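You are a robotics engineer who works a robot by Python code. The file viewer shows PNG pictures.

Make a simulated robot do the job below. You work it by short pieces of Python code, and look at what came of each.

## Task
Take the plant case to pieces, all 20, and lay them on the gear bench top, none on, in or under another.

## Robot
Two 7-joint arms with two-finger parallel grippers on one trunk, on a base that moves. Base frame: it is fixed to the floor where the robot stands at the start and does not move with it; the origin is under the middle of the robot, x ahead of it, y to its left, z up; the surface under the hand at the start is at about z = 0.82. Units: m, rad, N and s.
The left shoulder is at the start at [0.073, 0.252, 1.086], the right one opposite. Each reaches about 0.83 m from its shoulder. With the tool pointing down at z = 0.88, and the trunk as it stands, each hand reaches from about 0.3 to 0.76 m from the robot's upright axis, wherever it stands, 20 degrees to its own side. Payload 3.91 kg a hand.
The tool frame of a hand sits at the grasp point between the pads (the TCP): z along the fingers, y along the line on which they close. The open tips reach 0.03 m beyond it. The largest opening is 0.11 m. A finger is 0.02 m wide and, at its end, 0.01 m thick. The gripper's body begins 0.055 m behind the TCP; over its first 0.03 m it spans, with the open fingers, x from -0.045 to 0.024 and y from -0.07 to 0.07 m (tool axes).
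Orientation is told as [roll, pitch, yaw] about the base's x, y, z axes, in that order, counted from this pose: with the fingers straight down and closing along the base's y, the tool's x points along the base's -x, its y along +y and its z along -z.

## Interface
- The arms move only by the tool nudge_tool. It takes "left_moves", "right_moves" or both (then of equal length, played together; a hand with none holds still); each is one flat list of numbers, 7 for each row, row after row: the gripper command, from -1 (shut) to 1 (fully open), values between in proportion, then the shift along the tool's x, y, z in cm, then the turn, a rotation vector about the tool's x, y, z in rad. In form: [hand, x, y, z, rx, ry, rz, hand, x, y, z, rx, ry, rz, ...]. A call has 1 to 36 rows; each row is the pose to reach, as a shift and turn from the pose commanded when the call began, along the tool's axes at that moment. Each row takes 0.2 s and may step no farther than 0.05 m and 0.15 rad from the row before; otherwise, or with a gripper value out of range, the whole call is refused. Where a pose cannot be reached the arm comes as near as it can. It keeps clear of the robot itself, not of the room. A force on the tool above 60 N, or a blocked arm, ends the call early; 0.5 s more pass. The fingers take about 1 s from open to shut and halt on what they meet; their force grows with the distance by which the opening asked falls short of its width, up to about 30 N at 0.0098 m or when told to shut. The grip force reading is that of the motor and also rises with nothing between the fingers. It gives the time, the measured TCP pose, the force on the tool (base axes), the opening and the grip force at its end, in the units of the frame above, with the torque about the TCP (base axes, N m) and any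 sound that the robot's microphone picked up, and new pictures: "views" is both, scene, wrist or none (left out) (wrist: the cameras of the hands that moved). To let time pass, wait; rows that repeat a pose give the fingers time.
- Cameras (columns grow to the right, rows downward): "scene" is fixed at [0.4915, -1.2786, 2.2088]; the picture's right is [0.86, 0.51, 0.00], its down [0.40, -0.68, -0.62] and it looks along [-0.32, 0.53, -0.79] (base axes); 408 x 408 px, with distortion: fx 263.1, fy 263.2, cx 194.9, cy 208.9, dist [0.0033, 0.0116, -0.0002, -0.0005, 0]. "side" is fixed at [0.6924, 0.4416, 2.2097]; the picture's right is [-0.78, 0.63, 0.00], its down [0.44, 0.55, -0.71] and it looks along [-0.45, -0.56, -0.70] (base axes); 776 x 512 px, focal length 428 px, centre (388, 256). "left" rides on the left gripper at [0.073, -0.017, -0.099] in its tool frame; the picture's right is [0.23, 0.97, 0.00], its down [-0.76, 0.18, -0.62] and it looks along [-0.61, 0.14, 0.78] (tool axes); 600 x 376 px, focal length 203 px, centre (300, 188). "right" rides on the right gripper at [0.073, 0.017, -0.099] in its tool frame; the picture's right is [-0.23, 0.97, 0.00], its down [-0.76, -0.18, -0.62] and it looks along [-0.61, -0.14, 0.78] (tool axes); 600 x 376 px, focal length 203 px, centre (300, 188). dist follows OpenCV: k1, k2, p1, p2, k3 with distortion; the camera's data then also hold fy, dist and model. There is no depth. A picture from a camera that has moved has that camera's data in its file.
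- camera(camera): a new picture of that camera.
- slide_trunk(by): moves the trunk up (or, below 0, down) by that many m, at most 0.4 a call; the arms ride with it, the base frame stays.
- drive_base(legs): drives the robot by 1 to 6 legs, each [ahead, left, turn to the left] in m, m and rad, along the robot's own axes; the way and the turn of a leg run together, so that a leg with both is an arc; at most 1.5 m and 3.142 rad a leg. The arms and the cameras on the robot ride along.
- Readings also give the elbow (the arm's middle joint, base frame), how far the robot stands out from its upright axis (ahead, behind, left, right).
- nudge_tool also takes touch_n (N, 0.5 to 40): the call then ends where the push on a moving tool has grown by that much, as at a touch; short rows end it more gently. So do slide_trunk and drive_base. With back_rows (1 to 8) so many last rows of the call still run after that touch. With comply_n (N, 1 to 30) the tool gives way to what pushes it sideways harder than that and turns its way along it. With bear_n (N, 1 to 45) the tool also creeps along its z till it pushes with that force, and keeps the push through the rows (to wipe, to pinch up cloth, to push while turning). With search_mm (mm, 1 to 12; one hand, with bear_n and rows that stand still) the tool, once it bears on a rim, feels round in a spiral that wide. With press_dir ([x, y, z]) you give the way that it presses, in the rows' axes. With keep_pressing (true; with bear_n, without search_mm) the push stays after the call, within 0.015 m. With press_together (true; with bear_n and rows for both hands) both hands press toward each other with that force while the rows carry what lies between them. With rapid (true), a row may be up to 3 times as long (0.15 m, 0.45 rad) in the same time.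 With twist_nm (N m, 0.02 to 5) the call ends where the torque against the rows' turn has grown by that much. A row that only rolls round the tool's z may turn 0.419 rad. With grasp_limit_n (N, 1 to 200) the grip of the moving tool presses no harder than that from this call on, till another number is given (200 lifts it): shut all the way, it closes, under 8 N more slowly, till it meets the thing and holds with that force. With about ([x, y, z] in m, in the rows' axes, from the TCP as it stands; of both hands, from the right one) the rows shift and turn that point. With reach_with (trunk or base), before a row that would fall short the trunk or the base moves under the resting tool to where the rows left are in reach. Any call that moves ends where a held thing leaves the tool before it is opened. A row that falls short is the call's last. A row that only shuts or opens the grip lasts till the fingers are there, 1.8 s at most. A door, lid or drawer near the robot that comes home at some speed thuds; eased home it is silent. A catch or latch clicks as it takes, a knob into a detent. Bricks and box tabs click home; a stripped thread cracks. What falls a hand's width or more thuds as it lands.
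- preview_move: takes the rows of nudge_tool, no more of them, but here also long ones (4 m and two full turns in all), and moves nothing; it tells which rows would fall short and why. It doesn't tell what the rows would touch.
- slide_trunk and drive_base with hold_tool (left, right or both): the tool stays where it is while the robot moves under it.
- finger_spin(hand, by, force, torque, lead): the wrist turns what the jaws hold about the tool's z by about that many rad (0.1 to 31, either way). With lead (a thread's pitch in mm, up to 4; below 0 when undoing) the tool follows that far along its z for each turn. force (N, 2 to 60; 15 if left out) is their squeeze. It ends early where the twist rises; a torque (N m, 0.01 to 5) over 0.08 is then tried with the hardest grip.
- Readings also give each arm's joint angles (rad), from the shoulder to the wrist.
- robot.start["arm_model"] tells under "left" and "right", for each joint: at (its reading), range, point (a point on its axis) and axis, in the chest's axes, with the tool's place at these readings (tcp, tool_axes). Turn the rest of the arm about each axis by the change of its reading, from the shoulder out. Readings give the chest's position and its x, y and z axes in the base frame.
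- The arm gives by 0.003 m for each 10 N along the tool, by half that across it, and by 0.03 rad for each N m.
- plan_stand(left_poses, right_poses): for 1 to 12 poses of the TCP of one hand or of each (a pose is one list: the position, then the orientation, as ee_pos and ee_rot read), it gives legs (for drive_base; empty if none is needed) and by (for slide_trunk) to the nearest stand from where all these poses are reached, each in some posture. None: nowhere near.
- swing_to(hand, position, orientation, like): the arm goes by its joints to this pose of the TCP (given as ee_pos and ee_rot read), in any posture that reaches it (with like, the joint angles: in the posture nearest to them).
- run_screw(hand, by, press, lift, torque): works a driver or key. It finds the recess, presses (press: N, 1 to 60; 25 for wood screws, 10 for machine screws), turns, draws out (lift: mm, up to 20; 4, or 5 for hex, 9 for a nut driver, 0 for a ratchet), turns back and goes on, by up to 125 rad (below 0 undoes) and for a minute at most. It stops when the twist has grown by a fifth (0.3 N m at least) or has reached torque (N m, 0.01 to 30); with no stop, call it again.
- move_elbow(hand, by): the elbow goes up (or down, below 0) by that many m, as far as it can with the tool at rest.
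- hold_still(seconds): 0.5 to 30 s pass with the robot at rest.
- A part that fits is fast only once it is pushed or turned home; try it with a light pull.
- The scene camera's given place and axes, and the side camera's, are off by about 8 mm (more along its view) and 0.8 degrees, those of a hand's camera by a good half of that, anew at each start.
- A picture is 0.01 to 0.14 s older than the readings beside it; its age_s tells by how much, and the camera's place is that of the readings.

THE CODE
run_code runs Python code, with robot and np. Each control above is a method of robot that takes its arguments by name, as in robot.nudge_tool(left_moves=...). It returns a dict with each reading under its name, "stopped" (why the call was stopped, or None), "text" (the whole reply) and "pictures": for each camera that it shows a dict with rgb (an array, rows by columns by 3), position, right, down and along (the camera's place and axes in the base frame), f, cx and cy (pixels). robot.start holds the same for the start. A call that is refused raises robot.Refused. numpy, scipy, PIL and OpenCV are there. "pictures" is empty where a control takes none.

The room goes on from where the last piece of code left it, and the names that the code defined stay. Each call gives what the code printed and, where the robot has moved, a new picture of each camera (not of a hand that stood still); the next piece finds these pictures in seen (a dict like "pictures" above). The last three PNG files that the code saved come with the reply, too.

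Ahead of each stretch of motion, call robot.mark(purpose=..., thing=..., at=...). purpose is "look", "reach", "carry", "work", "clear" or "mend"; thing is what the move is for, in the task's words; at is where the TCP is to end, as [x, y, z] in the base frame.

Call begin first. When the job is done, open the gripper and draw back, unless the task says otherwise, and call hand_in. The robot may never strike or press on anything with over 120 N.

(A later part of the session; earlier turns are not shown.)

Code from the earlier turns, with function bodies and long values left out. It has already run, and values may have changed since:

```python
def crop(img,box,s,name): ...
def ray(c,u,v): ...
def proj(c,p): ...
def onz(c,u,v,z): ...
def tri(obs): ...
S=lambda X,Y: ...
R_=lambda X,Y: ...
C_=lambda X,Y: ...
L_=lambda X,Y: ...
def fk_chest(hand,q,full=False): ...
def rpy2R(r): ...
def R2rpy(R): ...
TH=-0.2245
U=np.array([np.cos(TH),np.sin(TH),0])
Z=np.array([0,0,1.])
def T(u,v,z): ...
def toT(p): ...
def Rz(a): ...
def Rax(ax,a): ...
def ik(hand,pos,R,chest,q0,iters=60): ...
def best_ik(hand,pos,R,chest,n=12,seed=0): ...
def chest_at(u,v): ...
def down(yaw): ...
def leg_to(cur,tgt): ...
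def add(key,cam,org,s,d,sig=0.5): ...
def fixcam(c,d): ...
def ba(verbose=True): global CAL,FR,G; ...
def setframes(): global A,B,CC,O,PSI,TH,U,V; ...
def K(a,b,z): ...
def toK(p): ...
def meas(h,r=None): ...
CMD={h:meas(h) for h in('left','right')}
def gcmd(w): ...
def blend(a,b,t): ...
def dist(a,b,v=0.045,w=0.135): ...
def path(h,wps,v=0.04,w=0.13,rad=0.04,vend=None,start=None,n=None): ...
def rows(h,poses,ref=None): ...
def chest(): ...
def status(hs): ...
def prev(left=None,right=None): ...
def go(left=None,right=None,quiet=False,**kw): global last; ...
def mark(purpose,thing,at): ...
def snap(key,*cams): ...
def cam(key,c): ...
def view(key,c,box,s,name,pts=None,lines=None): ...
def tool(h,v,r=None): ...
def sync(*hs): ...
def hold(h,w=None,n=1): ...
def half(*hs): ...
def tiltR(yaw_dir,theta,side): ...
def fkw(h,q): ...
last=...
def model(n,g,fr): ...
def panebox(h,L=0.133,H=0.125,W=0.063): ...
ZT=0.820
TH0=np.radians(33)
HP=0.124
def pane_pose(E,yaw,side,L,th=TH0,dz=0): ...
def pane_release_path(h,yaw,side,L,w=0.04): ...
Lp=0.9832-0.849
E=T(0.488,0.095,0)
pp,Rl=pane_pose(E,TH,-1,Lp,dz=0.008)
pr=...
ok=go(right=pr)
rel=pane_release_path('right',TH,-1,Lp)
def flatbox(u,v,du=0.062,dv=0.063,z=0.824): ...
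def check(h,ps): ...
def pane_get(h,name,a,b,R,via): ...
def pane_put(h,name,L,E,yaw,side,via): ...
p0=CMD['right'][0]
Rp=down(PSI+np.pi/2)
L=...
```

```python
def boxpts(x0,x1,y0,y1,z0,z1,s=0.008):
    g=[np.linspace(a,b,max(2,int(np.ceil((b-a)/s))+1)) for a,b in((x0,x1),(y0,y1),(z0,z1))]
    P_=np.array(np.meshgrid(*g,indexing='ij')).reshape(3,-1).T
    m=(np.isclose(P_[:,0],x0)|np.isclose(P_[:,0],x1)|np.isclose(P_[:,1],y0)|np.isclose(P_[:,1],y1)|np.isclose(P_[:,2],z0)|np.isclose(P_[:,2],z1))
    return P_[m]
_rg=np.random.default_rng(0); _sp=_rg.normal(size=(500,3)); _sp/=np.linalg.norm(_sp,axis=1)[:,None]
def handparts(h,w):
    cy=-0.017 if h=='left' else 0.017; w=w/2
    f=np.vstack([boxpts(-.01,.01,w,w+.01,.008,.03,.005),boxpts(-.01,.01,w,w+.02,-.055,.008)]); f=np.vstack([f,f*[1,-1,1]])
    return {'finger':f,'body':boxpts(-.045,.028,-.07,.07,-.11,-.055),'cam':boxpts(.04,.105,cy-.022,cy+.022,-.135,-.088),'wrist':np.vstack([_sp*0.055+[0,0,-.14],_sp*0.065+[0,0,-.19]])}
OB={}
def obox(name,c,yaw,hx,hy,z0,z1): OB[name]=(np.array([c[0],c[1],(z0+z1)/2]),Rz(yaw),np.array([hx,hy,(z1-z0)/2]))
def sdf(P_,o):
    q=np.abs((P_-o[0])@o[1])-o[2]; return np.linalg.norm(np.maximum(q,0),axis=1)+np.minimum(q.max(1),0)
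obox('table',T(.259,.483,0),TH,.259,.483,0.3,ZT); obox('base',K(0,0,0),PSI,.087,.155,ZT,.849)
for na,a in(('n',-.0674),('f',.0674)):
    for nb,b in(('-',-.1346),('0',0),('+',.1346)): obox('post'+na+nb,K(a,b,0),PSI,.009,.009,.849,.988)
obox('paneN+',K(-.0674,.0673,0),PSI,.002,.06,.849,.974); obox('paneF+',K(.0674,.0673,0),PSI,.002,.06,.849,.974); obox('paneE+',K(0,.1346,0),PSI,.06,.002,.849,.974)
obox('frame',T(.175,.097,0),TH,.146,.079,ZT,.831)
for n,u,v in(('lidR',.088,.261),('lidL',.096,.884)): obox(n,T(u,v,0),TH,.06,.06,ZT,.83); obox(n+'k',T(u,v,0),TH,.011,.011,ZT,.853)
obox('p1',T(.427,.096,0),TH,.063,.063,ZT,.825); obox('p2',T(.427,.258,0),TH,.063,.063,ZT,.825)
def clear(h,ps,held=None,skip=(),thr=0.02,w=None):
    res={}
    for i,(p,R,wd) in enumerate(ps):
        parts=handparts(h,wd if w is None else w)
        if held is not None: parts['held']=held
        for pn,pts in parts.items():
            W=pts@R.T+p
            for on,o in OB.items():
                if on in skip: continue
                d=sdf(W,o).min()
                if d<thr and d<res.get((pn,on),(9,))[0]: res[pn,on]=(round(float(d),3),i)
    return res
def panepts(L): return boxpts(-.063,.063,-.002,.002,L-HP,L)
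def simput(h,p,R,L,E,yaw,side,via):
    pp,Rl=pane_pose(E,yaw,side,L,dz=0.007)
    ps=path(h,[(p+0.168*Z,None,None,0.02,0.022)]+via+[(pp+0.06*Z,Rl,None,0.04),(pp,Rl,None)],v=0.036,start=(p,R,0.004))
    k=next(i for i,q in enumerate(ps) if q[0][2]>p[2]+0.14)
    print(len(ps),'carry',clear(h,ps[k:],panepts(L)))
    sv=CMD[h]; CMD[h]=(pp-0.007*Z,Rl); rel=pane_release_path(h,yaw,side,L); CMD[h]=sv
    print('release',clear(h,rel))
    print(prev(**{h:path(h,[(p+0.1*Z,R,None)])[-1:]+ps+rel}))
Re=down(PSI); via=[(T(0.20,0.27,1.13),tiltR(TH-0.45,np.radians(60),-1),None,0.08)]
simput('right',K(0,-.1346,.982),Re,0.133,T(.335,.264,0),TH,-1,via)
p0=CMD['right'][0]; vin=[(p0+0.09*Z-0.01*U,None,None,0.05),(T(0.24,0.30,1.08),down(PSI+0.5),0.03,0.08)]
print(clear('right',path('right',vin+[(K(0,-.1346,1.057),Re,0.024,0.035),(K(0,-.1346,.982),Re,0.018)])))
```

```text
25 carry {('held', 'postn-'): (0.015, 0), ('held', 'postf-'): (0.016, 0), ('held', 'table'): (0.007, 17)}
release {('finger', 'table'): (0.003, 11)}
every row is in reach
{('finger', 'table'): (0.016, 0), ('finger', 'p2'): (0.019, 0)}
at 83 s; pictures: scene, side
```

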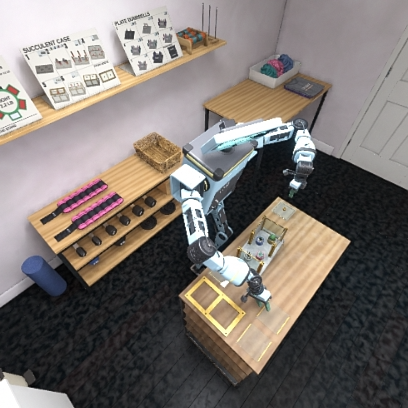

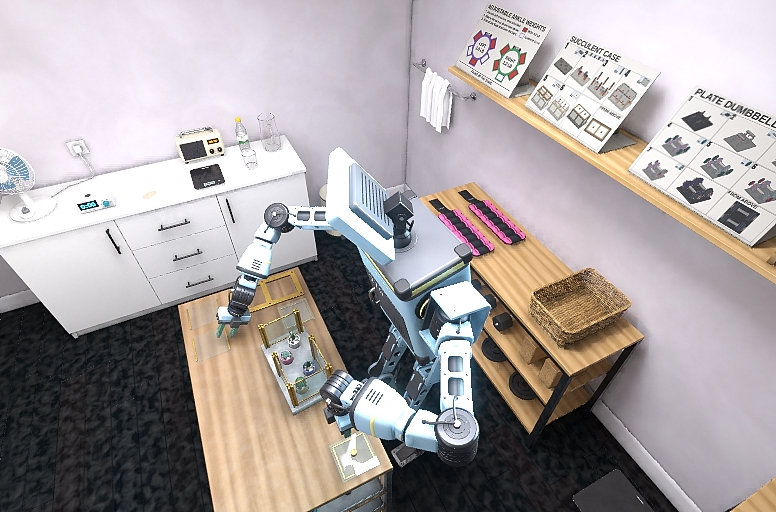

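```python
L=pane_get('right','right end glass pane',0,-0.1346,Re,vin)
pane_put('right','right end glass pane',L,T(0.335,0.264,0),TH,-1,via)
obox('p3',T(.273,.264,0),TH,.063,.063,ZT,.825)
snap('r13','right','scene')
view('r13','scene',(200,220,320,380),6,'a.png',None,[flatbox(0.427,0.0957),flatbox(0.427,0.258),flatbox(.273,.264)])
```

```text
right T [0.1673 0.3783 0.983 ] K [-0.0009 -0.1347  0.983 ] err mm [-0.9  0.1  1. ] rot [ 0.004  0.006 -0.   ] w 0.0033 gf 30.0 F [0.8, 0.5, -0.5] M [0.03, -0.01, -0.03] 
  q [2.058, 0.764, -2.103, 1.991, 1.614, -1.178, 1.122] elbT [0.0418 0.1184 1.2924]
  >> right joints allow a turn about the tool's z of: [1.92, -4.014]
  t 87.6 chest [0.0269, -0.2653, 1.2424]
right T [0.2255 0.2646 0.9023] K [ 0.0461 -0.2533  0.9023] err mm [ 3.  -0.   0.6] rot [0.005 0.006 0.001] w 0.0031 gf 29.9 F [0.3, 0.7, 0.0] M [-0.03, 0.04, -0.02] 
  q [1.62, 1.114, -2.178, 2.101, -0.162, -1.002, 0.384] elbT [-0.0404  0.0389  1.1922]
  >> right joints allow a turn about the tool's z of: [4.712, -3.491]
  t 93.1 chest [0.0272, -0.265, 1.2421]
right T [0.2229 0.265  0.8947] K [ 0.0435 -0.2528  0.8947] err mm [0. 0. 0.] rot [0. 0. 0.] w 0.0031 gf 30.0 F [-0.1, -0.3, 0.0] M [-0.01, -0.02, 0.01] 
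  q [1.564, 1.108, -2.14, 2.084, -0.192, -1.009, 0.384] elbT [-0.0425  0.0411  1.1798]
  >> right joints allow a turn about the tool's z of: [4.712, -3.665]
  >> stopped in row 6 (right hand): the force on the tool changed by as much as was asked; the commanded pose now lies on the row's line, as far along as the tool got
  t 94.8 chest [0.0273, -0.265, 1.2419]
edge [0.3354 0.2646 0.822 ]
right T [0.2049 0.2637 0.8653] K [ 0.0255 -0.2523  0.8653] err mm [ 0.2 -1.   1. ] rot [ 0.003 -0.     0.004] w 0.0397 gf 0.1 F [0.2, -0.3, -0.1] M [0.0, 0.06, 0.01] 
  q [1.7, 1.072, -2.175, 2.019, 0.496, -0.853, -0.012] elbT [-0.0264  0.0484  1.2063]
  >> right joints allow a turn about the tool's z of: [4.712, -3.142]
  t 97.7 chest [0.0278, -0.264, 1.2424]
at 98 s; pictures: scene, right, side, a.png
```

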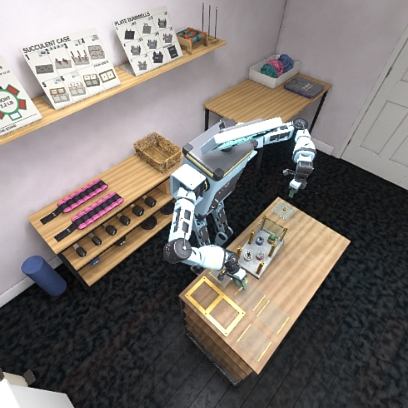

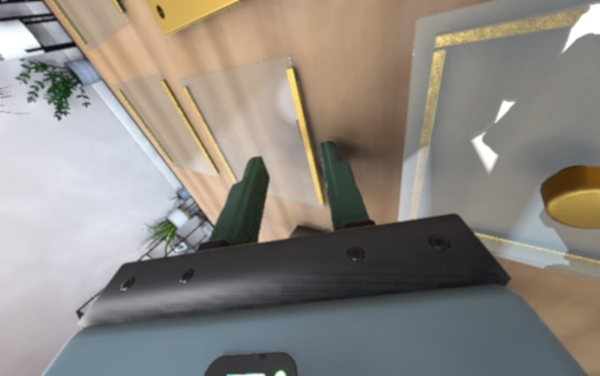

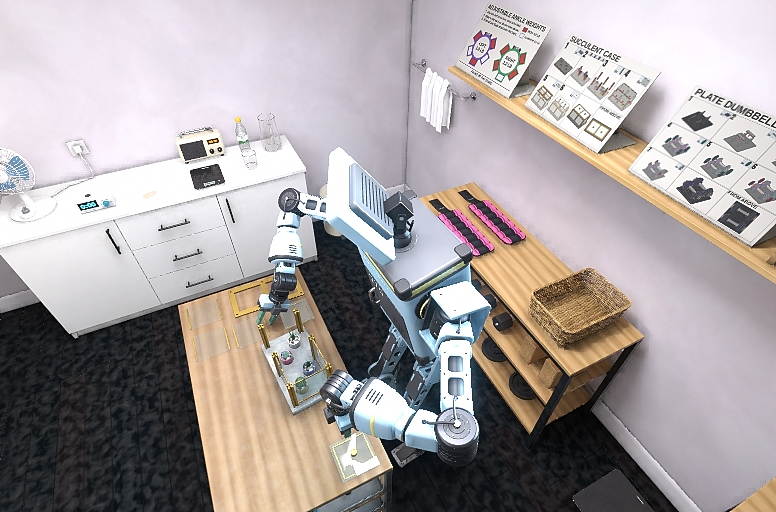

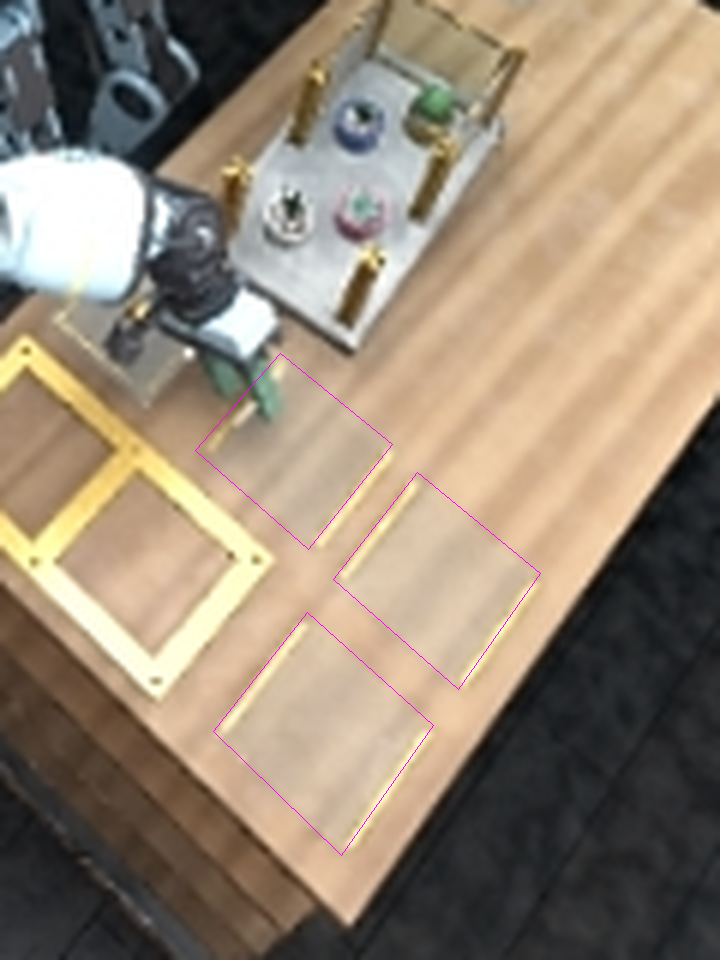

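```python
def ob3(key,c,org,s,X,Y): return (cam(key,c),org[0]+X/s,org[1]+Y/s)
pots={'white':[ob3('r4','right',(100,0),3.2,423,283),ob3('r9','right',(180,0),4,697,214),ob3('r8','right',(100,0),2.5,703,159),ob3('r7','right',(220,0),4,606,244)],
'pink':[ob3('r4','right',(100,0),3.2,562,364),ob3('r9','right',(180,0),4,582,390),ob3('r8','right',(100,0),2.5,590,310),ob3('r7','right',(220,0),4,452,464)],
'blue':[ob3('r4','right',(100,0),3.2,716,203),ob3('r9','right',(180,0),4,714,551),ob3('r8','right',(100,0),2.5,699,436),ob3('r7','right',(220,0),4,613,653)],
'ochre':[ob3('r4','right',(100,0),3.2,840,295),ob3('r9','right',(180,0),4,624,663),ob3('r5','left',(0,0),4,333,430)]}
POT={}
for n,o in pots.items():
    p,e=tri(o); POT[n]=toK(p); print(n,toK(p),e)
print('cactus top',toK(tri([ob3('r4','right',(100,0),3.2,852,318),ob3('r5','left',(0,0),4,228,458)])[0]))
print('white plant tip',toK(tri([ob3('r8','right',(100,0),2.5,780,187),ob3('r9','right',(180,0),4,766,238),ob3('r4','right',(100,0),3.2,372,337)])[0]))
c=cam('r9','right')
for n,(X0,X1,Y) in{'white':(632,763,214),'pink':(527,638,390)}.items(): print(n,'dia',np.linalg.norm(onz(c,180+X0/4,Y/4,POT[n][2])-onz(c,180+X1/4,Y/4,POT[n][2])))
for n,p in POT.items(): obox('pot'+n,K(p[0],p[1],0),PSI,.022,.022,.849,.925)
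def postR(yaw,th,camup):
    d=np.array([np.cos(yaw),np.sin(yaw),0]); z=d*np.cos(th)-Z*np.sin(th); x=camup*(d*np.sin(th)+Z*np.cos(th))
    return np.array([x,np.cross(z,x),z]).T
THL=np.radians(52); ZQ=0.024; ZG=0.955
Rg={'right':postR(PSI+np.pi/2,np.pi/2-THL,-1),'left':postR(PSI-np.pi/2,np.pi/2-THL,-1)}
pre=K(.0674,-.1346,ZG)-Rg['right'][:,2]*(ZQ+0.06)
p0=CMD['right'][0]
prr=path('right',[(p0+0.08*Z-0.01*U,None,None,0.05),(pre,Rg['right'],0.04)]); print(toT(pre),len(prr),clear('right',prr),prev(None,prr))
Rq=down(PSI-np.pi/2)
print('--left far pane'); sv=OB.pop('paneF+')
simput('left',K(.0674,.0673,.982),Rq,0.133,T(.488,.885,0),TH,1,[(T(0.29,0.78,1.13),tiltR(TH,np.radians(55),1),None,0.08)]); OB['paneF+']=sv
print('--left near pane'); sv=OB.pop('paneF+'),OB.pop('paneN+')
simput('left',K(-.0674,.0673,.982),Rq,0.133,T(.488,.733,0),TH-0.0,1,[(T(0.25,0.73,1.13),tiltR(TH,np.radians(55),1),None,0.08)])
simput('left',K(-.0674,.0673,.982),Rq,0.133,T(.483,.722,0),TH-0.14,1,[(T(0.25,0.75,1.13),tiltR(TH-0.14,np.radians(55),1),None,0.08)]); OB['paneF+'],OB['paneN+']=sv
print('--left end pane'); sv=OB.pop('paneE+')
simput('left',K(0,.1346,.982),down(PSI),0.133,T(.33,.882,0),TH,1,[(T(0.19,0.82,1.13),tiltR(TH+0.45,np.radians(60),1),None,0.08)]); OB['paneE+']=sv
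```

```text
white [-0.0254 -0.0938  0.878 ] [array([0.4, 0.1]), array([-0.4, -0.9]), array([0.5, 0.7]), array([0.4, 0.1])]
pink [ 0.0247 -0.0431  0.8773] [array([ 0.1, -0.1]), array([-0.4, -0.7]), array([0.8, 0.6]), array([-0.4,  0.2])]
blue [-0.0253  0.0427  0.876 ] [array([ 0.2, -0. ]), array([ 0.1, -0.4]), array([0.3, 0.2]), array([-0.4,  0.2])]
ochre [0.0236 0.0918 0.8817] [array([-0. ,  0.2]), array([ 0.2, -0. ]), array([0.2, 0.1])]
cactus top [0.0233 0.0891 0.913 ]
white plant tip [-0.0257 -0.0948  0.9532]
white dia 0.047899737581919996
pink dia 0.04584883222914495
[0.2417 0.319  1.0067] 12 {('finger', 'table'): (0.016, 0), ('finger', 'p3'): (0.018, 0)} every row is in reach
--left far pane
23 carry {('held', 'postf0'): (0.017, 0), ('held', 'postf+'): (0.017, 0), ('held', 'table'): (0.007, 15)}
release {('finger', 'table'): (0.003, 11)}
every row is in reach
--left near pane
23 carry {('held', 'postn0'): (0.02, 0), ('held', 'postn+'): (0.02, 0), ('wrist', 'postf+'): (0.008, 15), ('held', 'table'): (0.007, 15)}
release {('wrist', 'postf+'): (0.006, 0), ('wrist', 'paneE+'): (0.019, 3), ('finger', 'table'): (0.003, 11)}
every row is in reach
24 carry {('held', 'postn0'): (0.014, 0), ('held', 'postn+'): (0.014, 0), ('held', 'table'): (0.007, 16)}
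release {('finger', 'table'): (0.003, 11)}
every row is in reach
--left end pane
26 carry {('held', 'postn+'): (0.019, 0), ('held', 'postf+'): (0.019, 0), ('held', 'table'): (0.007, 18)}
release {('finger', 'table'): (0.003, 11), ('body', 'lidLk'): (0.016, 8), ('finger', 'lidL'): (0.015, 11)}
every row is in reach
at 98 s; pictures: scene, side
```

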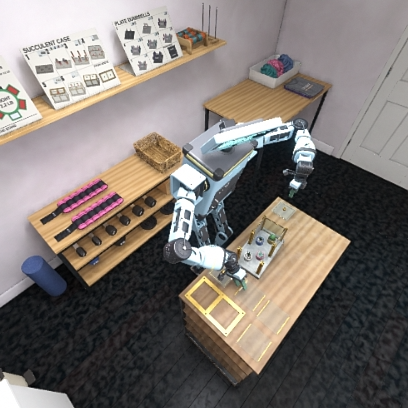

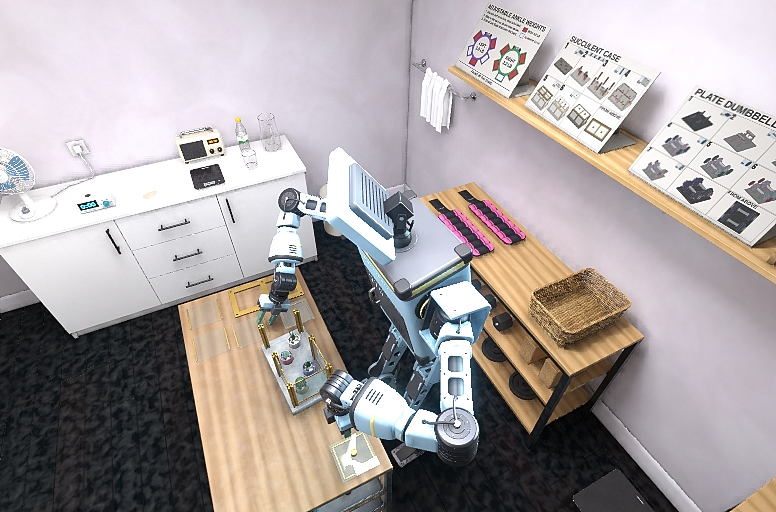

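```python
OB['potwhite']=(OB['potwhite'][0],)+OB['potwhite'][1:]; obox('plantwhite',K(-.025,-.094,0),PSI,.014,.014,.849,.957)
mark('clear','right end glass pane',pre)
assert go(right=prr)
L=pane_get('left','far left glass pane',0.0674,0.0673,Rq,[(T(0.19,0.70,1.09),down(PSI-1.1),0.03,0.08)])
del OB['paneF+']
pane_put('left','far left glass pane',L,T(.488,.885,0),TH,1,[(T(0.29,0.78,1.13),tiltR(TH,np.radians(55),1),None,0.08)])
obox('p4',T(.427,.885,0),TH,.063,.063,ZT,.825)
snap('l3','left','right','scene')
view('l3','scene',(240,180,360,300),7,'a.png',None,[flatbox(0.427,0.885)])
view('l3','right',(100,0,500,260),3,'b.png',[model(n,G,{}) for n in('Pf-','Pf0','Pn0','Pn-','Bf-')]+[K(.0674,-.1346-.009,ZG)])
```

```text
right T [0.2422 0.318  1.0054] K [ 0.0678 -0.2019  1.0054] err mm [ 0.3 -1.1 -1.3] rot [ 0.003 -0.001 -0.001] w 0.0397 gf 0.0 F [-1.0, -0.4, 0.0] M [-0.01, 0.0, -0.02] 
  q [1.759, 1.044, -1.859, 1.485, 2.562, -1.063, -1.6] elbT [-0.0104  0.0541  1.2204]
  >> right joints allow a turn about the tool's z of: [4.712, -1.571]
  t 100.7 chest [0.029, -0.2648, 1.2403]
left T [0.2167 0.5877 0.9835] K [0.0684 0.069  0.9835] err mm [1.2 1.6 1.5] rot [-0.     0.006 -0.001] w 0.0032 gf 30.5 F [-0.6, 0.3, 0.2] M [-0.01, -0.01, 0.0] 
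  q [1.785, 0.155, -1.751, 1.428, 1.59, -1.389, -0.258] elbT [0.0827 0.8592 1.2276]
  >> left joints allow a turn about the tool's z of: [2.618, -3.316]
  t 104.9 chest [0.0277, -0.2651, 1.2415]
left T [0.3749 0.8877 0.9024] K [0.2546 0.3525 0.9024] err mm [0.3 2.7 0.5] rot [-0.004 -0.     0.004] w 0.0032 gf 29.8 F [-0.5, 0.1, -1.1] M [0.0, 0.04, 0.01] 
  q [1.447, 0.763, -1.744, 1.445, 0.166, -0.625, -0.031] elbT [-0.0139  1.0439  1.142 ]
  >> left joints allow a turn about the tool's z of: [3.665, -5.061]
  t 109.9 chest [0.0287, -0.2647, 1.2413]
left T [0.3746 0.887  0.8931] K [0.2543 0.3518 0.8931] err mm [0. 0. 0.] rot [0. 0. 0.] w 0.0032 gf 29.6 F [-0.3, -0.1, -0.6] M [-0.03, 0.01, -0.02] 
  q [1.421, 0.752, -1.73, 1.422, 0.129, -0.616, -0.014] elbT [-0.0132  1.039   1.1342]
  >> left joints allow a turn about the tool's z of: [3.84, -5.061]
  >> stopped in row 7 (left hand): the force on the tool changed by as much as was asked; the commanded pose now lies on the row's line, as far along as the tool got
  t 111.7 chest [0.0286, -0.2647, 1.2412]
edge [0.488  0.8871 0.8208]
left T [0.3568 0.8869 0.8641] K [0.2366 0.3534 0.8641] err mm [-0.3 -0.1 -0.2] rot [0.001 0.003 0.003] w 0.0406 gf 0.0 F [0.1, -0.4, -0.4] M [0.03, 0.03, -0.03] 
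  q [1.644, 0.646, -1.991, 1.286, 1.061, -0.641, -0.595] elbT [0.0239 1.0173 1.1809]
  >> left joints allow a turn about the tool's z of: [2.618, -5.061]
  t 114.8 chest [0.0286, -0.2648, 1.2413]
at 115 s; pictures: scene, right, left, side, a.png, b.png
```

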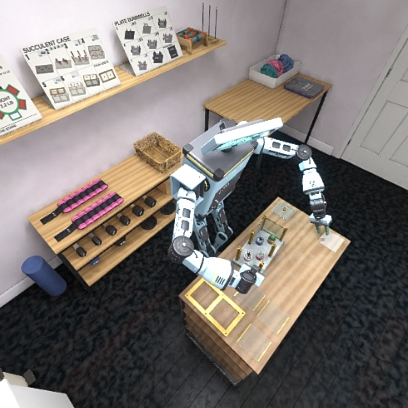

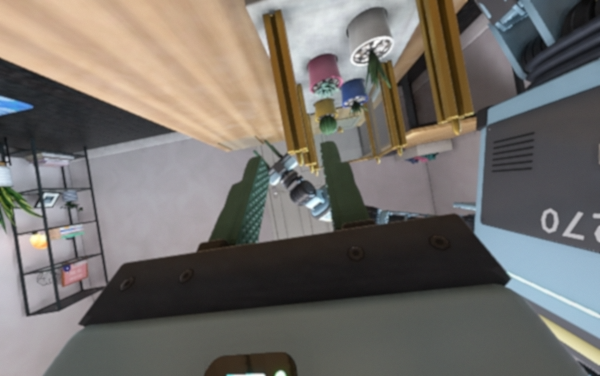

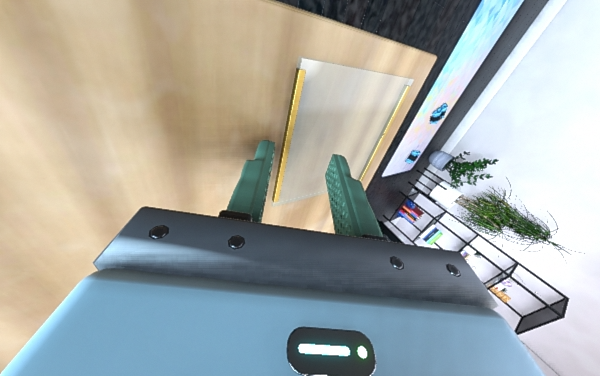

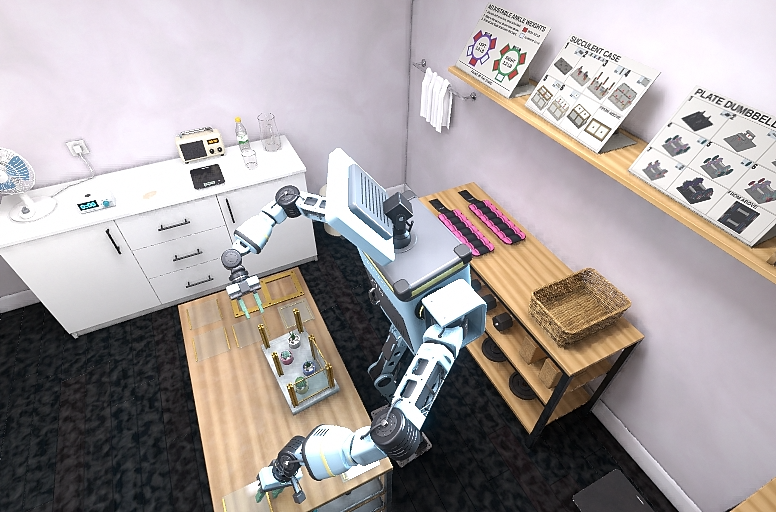

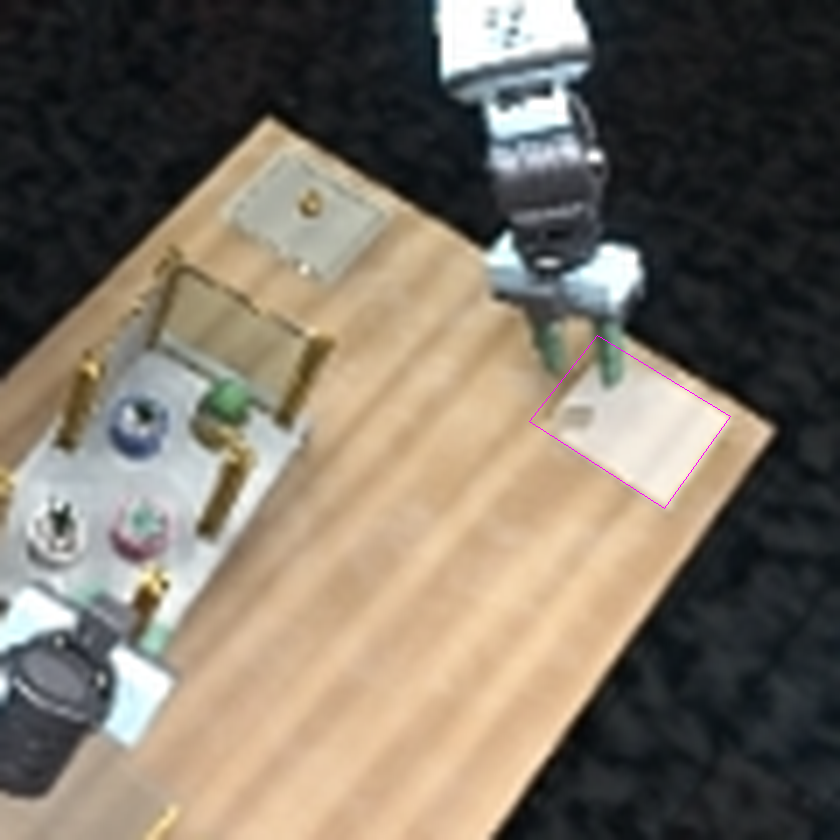

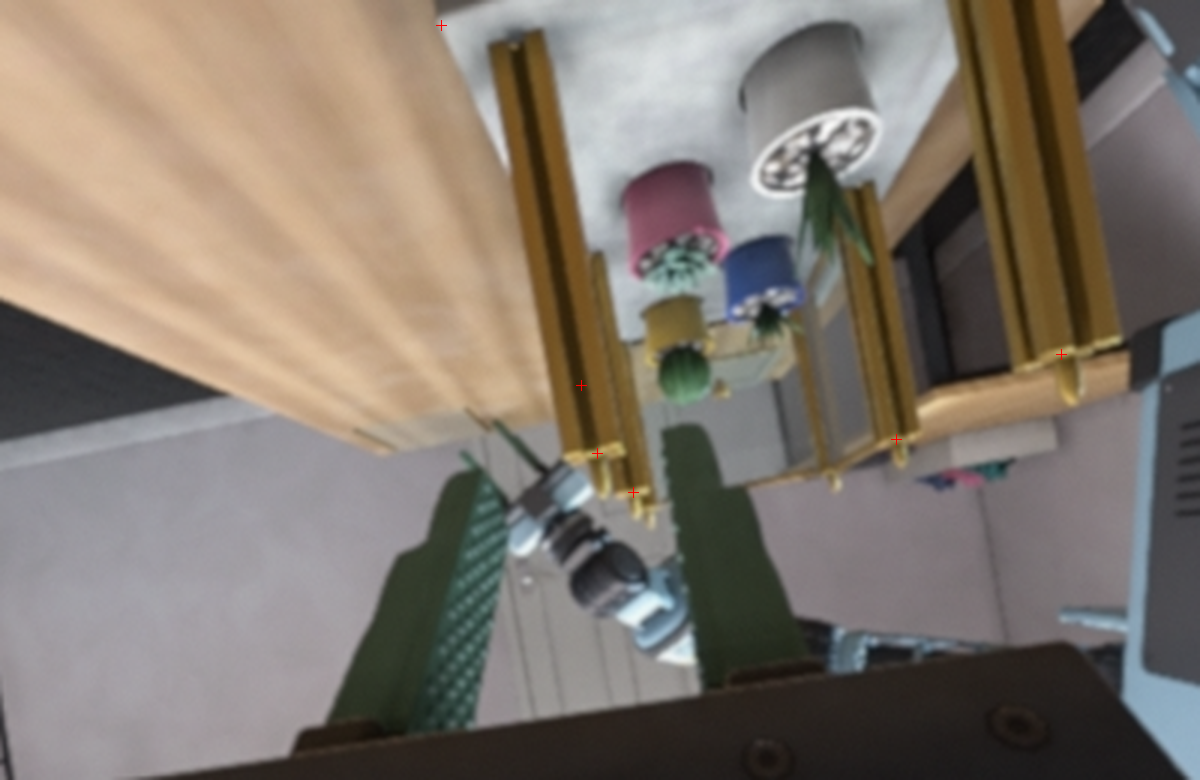

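```python
for k in list(OB):
    if k.startswith('post'): c=OB[k][0]; obox(k,c,PSI,.009,.009,.849,.992)
p0=CMD['left'][0]
L=pane_get('left','near left glass pane',-0.0674,0.0673,Rq,[(p0+0.09*Z-0.02*U,None,None,0.05),(T(0.16,0.73,1.09),Rq,0.03,0.08)])
del OB['paneN+']
pane_put('left','near left glass pane',L,T(.483,.724,0),TH-0.14,1,[(T(0.25,0.75,1.14),tiltR(TH-0.14,np.radians(55),1),None,0.08)])
obox('p5',T(.4216,.733,0),TH-0.14,.063,.063,ZT,.825)
snap('l4','left','scene')
def outl(n,z=None):
    c,R,hs=OB[n]; return [c+R@np.array([a*hs[0],b*hs[1],hs[2]]) for a,b in[(1,1),(1,-1),(-1,-1),(-1,1),(1,1)]]
view('l4','scene',(240,180,360,300),7,'a.png',None,[outl('p4'),outl('p5')])
```

```text
left T [0.0825 0.5726 0.9838] K [-0.0666  0.067   0.9838] err mm [ 0.7 -0.4  1.8] rot [-0.004  0.006 -0.001] w 0.003 gf 30.3 F [-0.9, -0.6, 0.0] M [-0.05, -0.01, 0.03] 
  q [1.946, 0.159, -1.913, 1.916, 1.613, -1.216, 0.197] elbT [0.0821 0.866  1.2787]
  >> left joints allow a turn about the tool's z of: [3.142, -2.793]
  t 119.1 chest [0.0285, -0.2656, 1.2422]
left T [0.3691 0.7394 0.9026] K [0.2347 0.2054 0.9026] err mm [-1.9  0.1  0.5] rot [0.002 0.007 0.003] w 0.003 gf 30.2 F [-0.6, 0.3, -2.3] M [0.03, 0.06, -0.02] 
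  q [1.545, 0.504, -1.902, 1.466, 0.171, -0.744, 0.084] elbT [0.0389 0.9737 1.1502]
  >> left joints allow a turn about the tool's z of: [3.665, -4.712]
  t 124.4 chest [0.0284, -0.265, 1.2417]
left T [0.3704 0.7403 0.8948] K [0.236  0.2062 0.8948] err mm [0. 0. 0.] rot [0. 0. 0.] w 0.003 gf 29.4 F [0.4, -0.7, -0.3] M [0.02, 0.02, -0.01] 
  q [1.518, 0.496, -1.892, 1.438, 0.138, -0.73, 0.098] elbT [0.0375 0.9701 1.1425]
  >> left joints allow a turn about the tool's z of: [3.665, -4.712]
  >> stopped in row 6 (left hand): the force on the tool changed by as much as was asked; the commanded pose now lies on the row's line, as far along as the tool got
  t 126.2 chest [0.0285, -0.265, 1.2416]
edge [0.4827 0.7248 0.8219]
left T [0.3529 0.7427 0.8643] K [0.2188 0.2103 0.8643] err mm [-0.2 -0.3 -0. ] rot [ 0.     0.009 -0.004] w 0.04 gf 0.0 F [0.3, -0.2, 0.0] M [0.01, 0.01, -0.01] 
  q [1.702, 0.375, -2.107, 1.292, 1.045, -0.656, -0.428] elbT [0.0633 0.9374 1.1898]
  >> left joints allow a turn about the tool's z of: [2.793, -4.712]
  t 129.3 chest [0.0285, -0.2649, 1.2416]
at 129 s; pictures: scene, left, side, a.png
```

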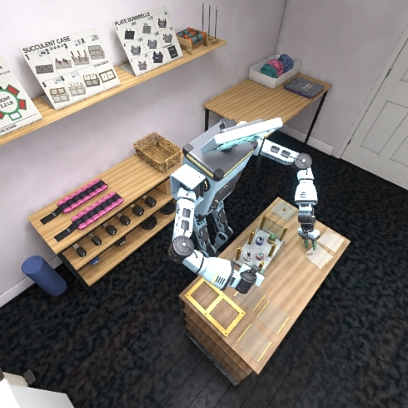

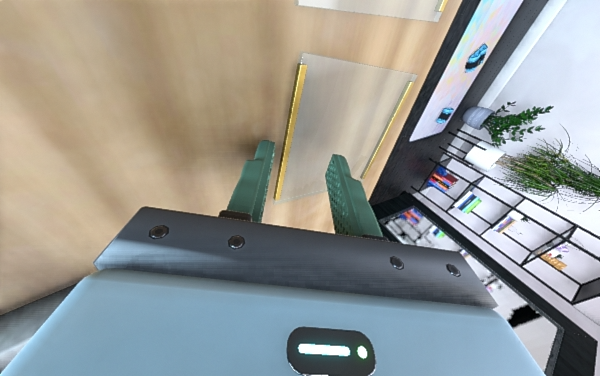

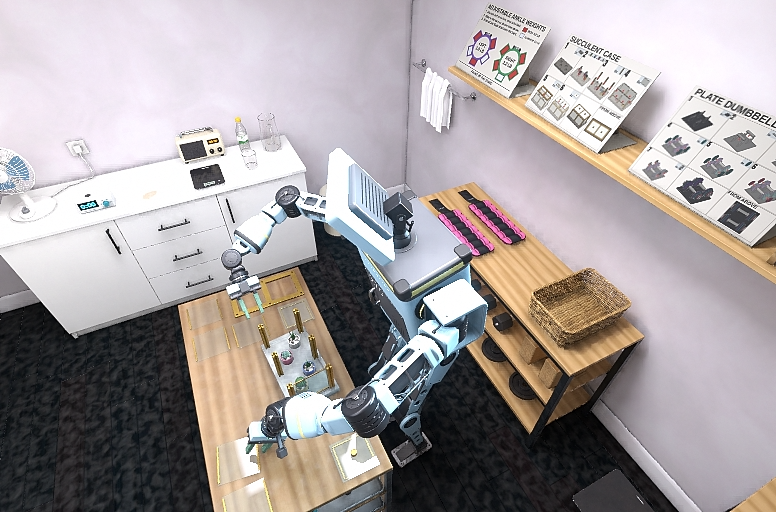

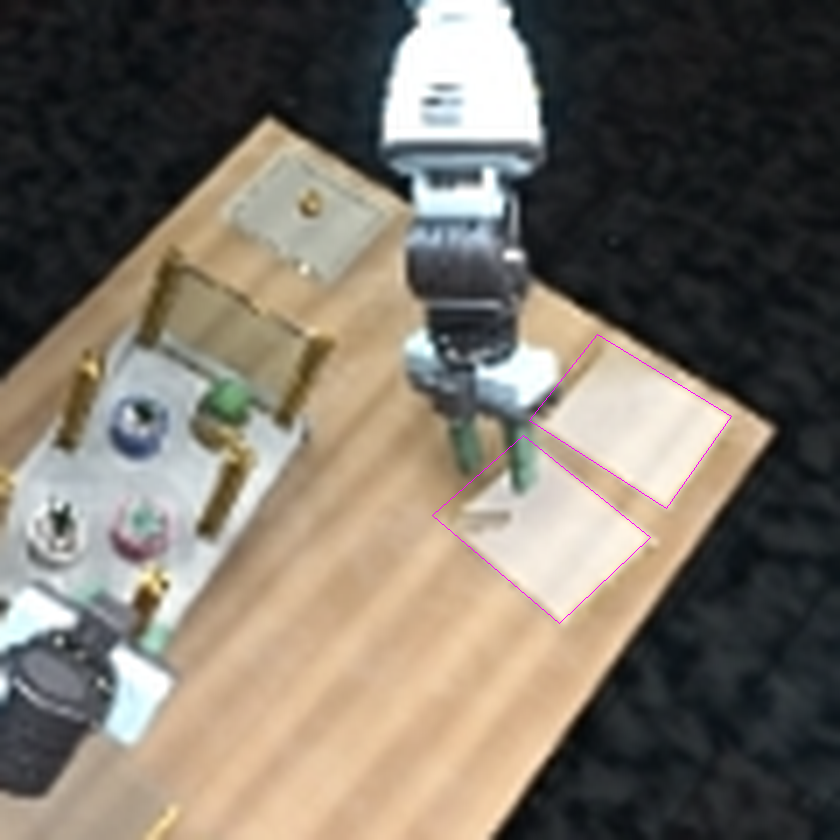

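```python
p0=CMD['left'][0]; Re=down(PSI)
vin=[(p0+0.10*Z,None,None,0.05),(T(0.24,0.71,1.09),down(PSI-0.5),0.03,0.08)]
c=clear('left',path('left',vin+[(K(0,.1346,1.057),Re,0.024,0.035)])); print(c)
assert all(v[0]>0.01 for v in c.values())
L=pane_get('left','left end glass pane',0,0.1346,Re,vin)
del OB['paneE+']
pane_put('left','left end glass pane',L,T(.332,.882,0),TH,1,[(T(0.19,0.82,1.13),tiltR(TH+0.45,np.radians(60),1),None,0.08)])
obox('p6',T(.272,.882,0),TH,.063,.063,ZT,.825)
snap('l5','left','scene')
view('l5','scene',(240,180,360,300),7,'a.png',None,[outl('p4'),outl('p5'),outl('p6')])
```

```text
{('finger', 'table'): (0.016, 0), ('finger', 'p5'): (0.018, 0)}
left T [0.1445 0.6477 0.982 ] K [0.0023 0.1358 0.982 ] err mm [2.4 0.9 0. ] rot [ 0.003 -0.005 -0.003] w 0.0032 gf 29.7 F [-0.6, -0.7, -0.5] M [0.01, 0.01, 0.0] 
  q [1.99, 0.34, -1.993, 1.855, 1.649, -1.183, 1.503] elbT [0.0651 0.9258 1.285 ]
  >> left joints allow a turn about the tool's z of: [4.363, -1.745]
  t 134.3 chest [0.0283, -0.265, 1.2419]
left T [0.2232 0.8828 0.9011] K [0.1032 0.3622 0.9011] err mm [ 2.8  0.2 -0. ] rot [ 0.005 -0.     0.002] w 0.0029 gf 30.2 F [-0.9, -0.3, -1.1] M [0.01, 0.03, 0.0] 
  q [1.625, 0.995, -2.15, 2.018, -0.131, -0.939, 0.347] elbT [-0.0638  1.0966  1.1877]
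  >> left joints allow a turn about the tool's z of: [3.665, -4.887]
  t 139.9 chest [0.0285, -0.2649, 1.2416]
left T [0.2213 0.882  0.8935] K [0.1013 0.3615 0.8935] err mm [0. 0. 0.] rot [0. 0. 0.] w 0.0029 gf 29.5 F [0.3, 0.1, -0.2] M [-0.01, -0.01, 0.04] 
  q [1.599, 0.986, -2.142, 2.002, -0.161, -0.939, 0.367] elbT [-0.0624  1.092   1.1798]
  >> left joints allow a turn about the tool's z of: [3.665, -4.887]
  >> stopped in row 6 (left hand): the force on the tool changed by as much as was asked; the commanded pose now lies on the row's line, as far along as the tool got
  t 141.6 chest [0.0285, -0.265, 1.2416]
edge [0.3332 0.8819 0.8216]
left T [0.2038 0.8822 0.8665] K [0.0839 0.3635 0.8665] err mm [ 1.5 -0.   2.2] rot [ 0.008  0.007 -0.002] w 0.0401 gf 0.0 F [-0.3, 0.2, 1.8] M [0.03, 0.04, 0.0] 
  q [1.726, 0.935, -2.166, 1.936, 0.586, -0.819, -0.093] elbT [-0.0446  1.0846  1.2068]
  >> left joints allow a turn about the tool's z of: [3.142, -4.887]
  t 144.7 chest [0.0283, -0.2651, 1.2419]
at 145 s; pictures: scene, left, side, a.png
```

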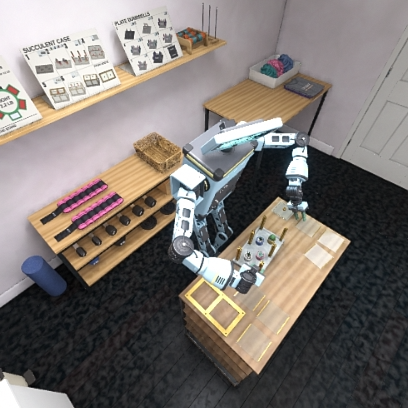

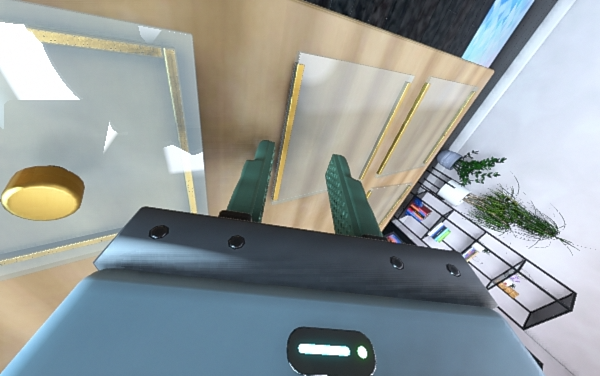

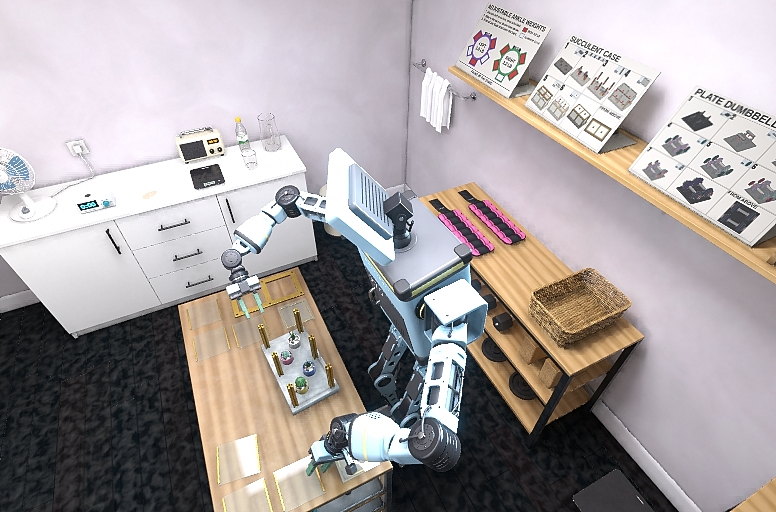

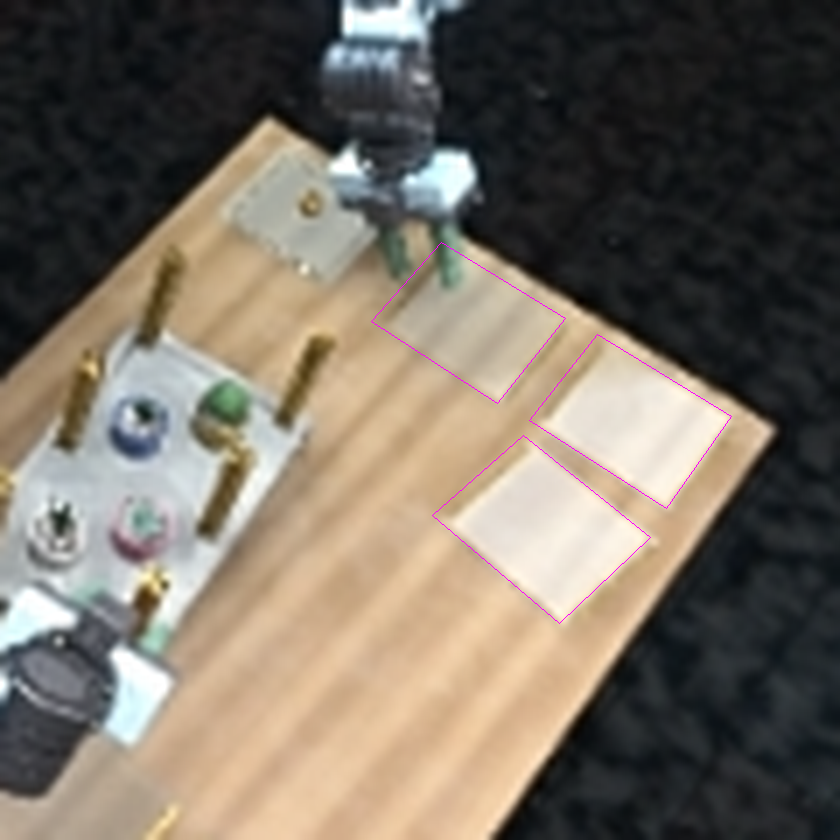

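```python
PA={'n':-.0674,'f':.0674}; PB={'-':-.1346,'0':0,'+':.1346}
RL=postR(TH,THL,1); UQ=0.355
def post_grasp(h,n): R=Rg[h]; return K(PA[n[0]],PB[n[1]],ZG)-R[:,2]*ZQ,R
def post_lay(v,dz=0): return T(UQ,v,ZT+0.011+dz)-RL[:,2]*ZQ
def postpts(h,peg=0.028):
    R=Rg[h]; W=boxpts(-.009,.009,-.009,.009,.849-peg-ZG,.992-ZG)@Rz(PSI).T
    return W@R+[0,0,ZQ]
def post_carry_wps(h,n,v,lift=0.06):
    p,R=post_grasp(h,n); pl=post_lay(v,0.008)
    mid=blend((p,R,0),(pl,RL,0),0.6)
    far=n[0]=='f'
    return [(p+lift*Z,None,None,0.02,0.02),(np.r_[mid[0][:2],1.04 if far else 1.10]+(0.02*U if far else 0),mid[1] if far else blend((p,R,0),(pl,RL,0),0.75)[1],None,0.06),(pl+0.06*Z,RL,None,0.04),(pl,RL,None)]
PLAN=[('right','f-',.365),('right','n-',.417),('right','f0',.469),('left','f+',.625),('left','n+',.573),('left','n0',.521)]
svOB=dict(OB)
for h,n,v in PLAN:
    del OB['post'+n]
    p,R=post_grasp(h,n)
    print(h,n,'grasp',clear(h,[(p-R[:,2]*d,R,0.036) for d in(0.06,0.03,0)]))
    ps=path(h,post_carry_wps(h,n,v),v=0.036,start=(p,R,0.018)); k=next(i for i,q in enumerate(ps) if q[0][2]>p[2]+0.04)
    print('  ',len(ps),clear(h,ps[k:],postpts(h)),'lay',clear(h,[(post_lay(v),RL,0.032)]))
    print('  ',prev(**{h:[(p-R[:,2]*0.06,R,0.03)]+ps}))
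    obox('L'+n,T(UQ+0.048,v,0),TH,.086,.009,ZT,ZT+.018)
OB=svOB
```

```text
right f- grasp {}
   22 {('held', 'base'): (0.015, 0), ('finger', 'table'): (0.008, 19), ('held', 'table'): (0.01, 19)} lay {('finger', 'table'): (0.0, 0), ('finger', 'p2'): (0.019, 0), ('finger', 'p3'): (0.013, 0)}
   every row is in reach
right n- grasp {('finger', 'plantwhite'): (0.016, 2)}
   24 {('held', 'base'): (0.015, 0), ('held', 'potwhite'): (0.014, 1), ('finger', 'table'): (0.008, 21), ('held', 'table'): (0.01, 21), ('finger', 'Lf-'): (0.016, 21), ('wrist', 'potpink'): (0.017, 21)} lay {('finger', 'table'): (0.0, 0), ('finger', 'Lf-'): (0.007, 0), ('wrist', 'potpink'): (0.014, 0), ('wrist', 'plantwhite'): (0.017, 0)}
   every row is in reach
right f0 grasp {}
   22 {('held', 'base'): (0.015, 0), ('held', 'potpink'): (0.017, 0), ('finger', 'table'): (0.008, 19), ('wrist', 'potpink'): (0.01, 19), ('held', 'table'): (0.01, 19), ('finger', 'Ln-'): (0.016, 19)} lay {('finger', 'table'): (0.0, 0), ('finger', 'Ln-'): (0.007, 0), ('wrist', 'potpink'): (0.004, 0)}
   every row is in reach
left f+ grasp {}
   23 {('held', 'base'): (0.015, 0), ('held', 'potochre'): (0.018, 0), ('finger', 'table'): (0.008, 20), ('held', 'table'): (0.01, 20)} lay {('finger', 'table'): (0.0, 0), ('wrist', 'potochre'): (0.017, 0)}
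   every row is in reach
left n+ grasp {}
   24 {('held', 'base'): (0.017, 0), ('held', 'potochre'): (0.017, 3), ('finger', 'table'): (0.008, 21), ('held', 'table'): (0.01, 21), ('finger', 'Lf+'): (0.016, 21)} lay {('finger', 'table'): (0.0, 0), ('finger', 'Lf+'): (0.007, 0), ('wrist', 'potochre'): (0.016, 0)}
   every row is in reach
left n0 grasp {}
   24 {('held', 'base'): (0.017, 0), ('held', 'potblue'): (-0.009, 3), ('finger', 'table'): (0.008, 21), ('held', 'table'): (0.01, 21), ('finger', 'Lf0'): (0.016, 21), ('finger', 'Ln+'): (0.016, 21), ('wrist', 'potpink'): (0.017, 21)} lay {('finger', 'table'): (0.0, 0), ('finger', 'Lf0'): (0.007, 0), ('finger', 'Ln+'): (0.007, 0), ('wrist', 'potpink'): (0.011, 0)}
   every row is in reach
at 145 s; pictures: scene, side
```

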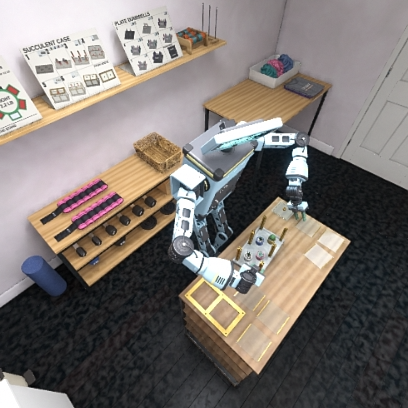

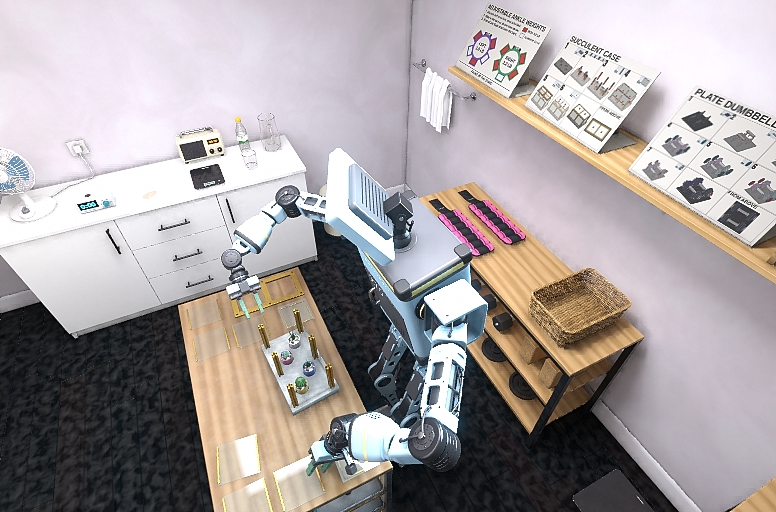

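```python
obox('potpink',K(.0247,-.0431,0),PSI,.023,.023,.849,.90); obox('potwhite',K(-.0254,-.0938,0),PSI,.024,.024,.849,.885)
half('left','right')
p,R=post_grasp('left','f+'); pre=p-R[:,2]*0.06; p0=CMD['left'][0]
pl=path('left',[(p0+0.09*Z,None,None,0.05),(pre,R,0.04)]); print(clear('left',pl)); check('left',pl)
mark('clear','left end glass pane',pre)
assert go(left=pl)
p,R=post_grasp('right','f-')
mark('reach','far right post',p)
go(right=path('right',[(p,R,0.034)],v=0.025)+[(p,R,0.0)],grasp_limit_n=200)
assert 0.014<last['right_width']<0.021
mark('work','far right post',p+0.04*Z)
go(right=path('right',[(p+0.04*Z,None,None)],v=0.005),touch_n=10)
snap('r14','right','left')
view('r14','right',(150,0,450,240),4,'a.png',[model(n,G,{}) for n in('Pf0','Pn0','Bf-')])
view('r14','left',(150,0,450,240),4,'b.png',[model(n,G,{}) for n in('Pf+','Pf0','Pn0','Pn+','Bf+')])
```

```text
{('finger', 'table'): (0.017, 0), ('finger', 'p6'): (0.019, 0)}
left T [0.2017 0.7173 1.0053] K [0.0659 0.1995 1.0053] err mm [-1.6 -1.1 -1.4] rot [-0.     0.008 -0.001] w 0.0401 gf 0.1 F [0.9, -0.6, 0.1] M [-0.03, -0.02, -0.01] 
  q [1.676, 0.887, -1.749, 1.775, 2.244, -0.682, -1.087] elbT [-0.0295  1.0714  1.2069]
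  >> left joints allow a turn about the tool's z of: [2.094, -4.538]
  t 147.6 chest [0.0286, -0.2649, 1.2414]
right T [0.2388 0.366  0.9696] K [ 0.0691 -0.1537  0.9696] err mm [ 1.6 -0.4 -0.2] rot [0.005 0.002 0.002] w 0.0178 gf 29.8 F [-0.4, 1.6, -0.5] M [0.0, 0.01, 0.0] 
  q [1.641, 0.965, -1.805, 1.511, 2.505, -0.944, -1.564] elbT [0.0032 0.0731 1.197 ]
  >> right joints allow a turn about the tool's z of: [4.712, -1.571]
  t 149.4 chest [0.0283, -0.265, 1.2421]
right T [0.2371 0.3653 1.0082] K [ 0.0673 -0.1542  1.0082] err mm [-0.2 -0.7 -1.6] rot [0.005 0.002 0.002] w 0.0175 gf 29.9 F [-0.7, 0.1, -0.4] M [0.03, 0.02, -0.01] 
  q [1.705, 0.997, -1.775, 1.566, 2.478, -0.981, -1.471] elbT [-0.0028  0.0655  1.214 ]
  >> right joints allow a turn about the tool's z of: [4.712, -1.745]
  >> heard: pop
  t 151.7 chest [0.0281, -0.265, 1.2421]
at 152 s; pictures: scene, right, left, side, a.png, b.png
```

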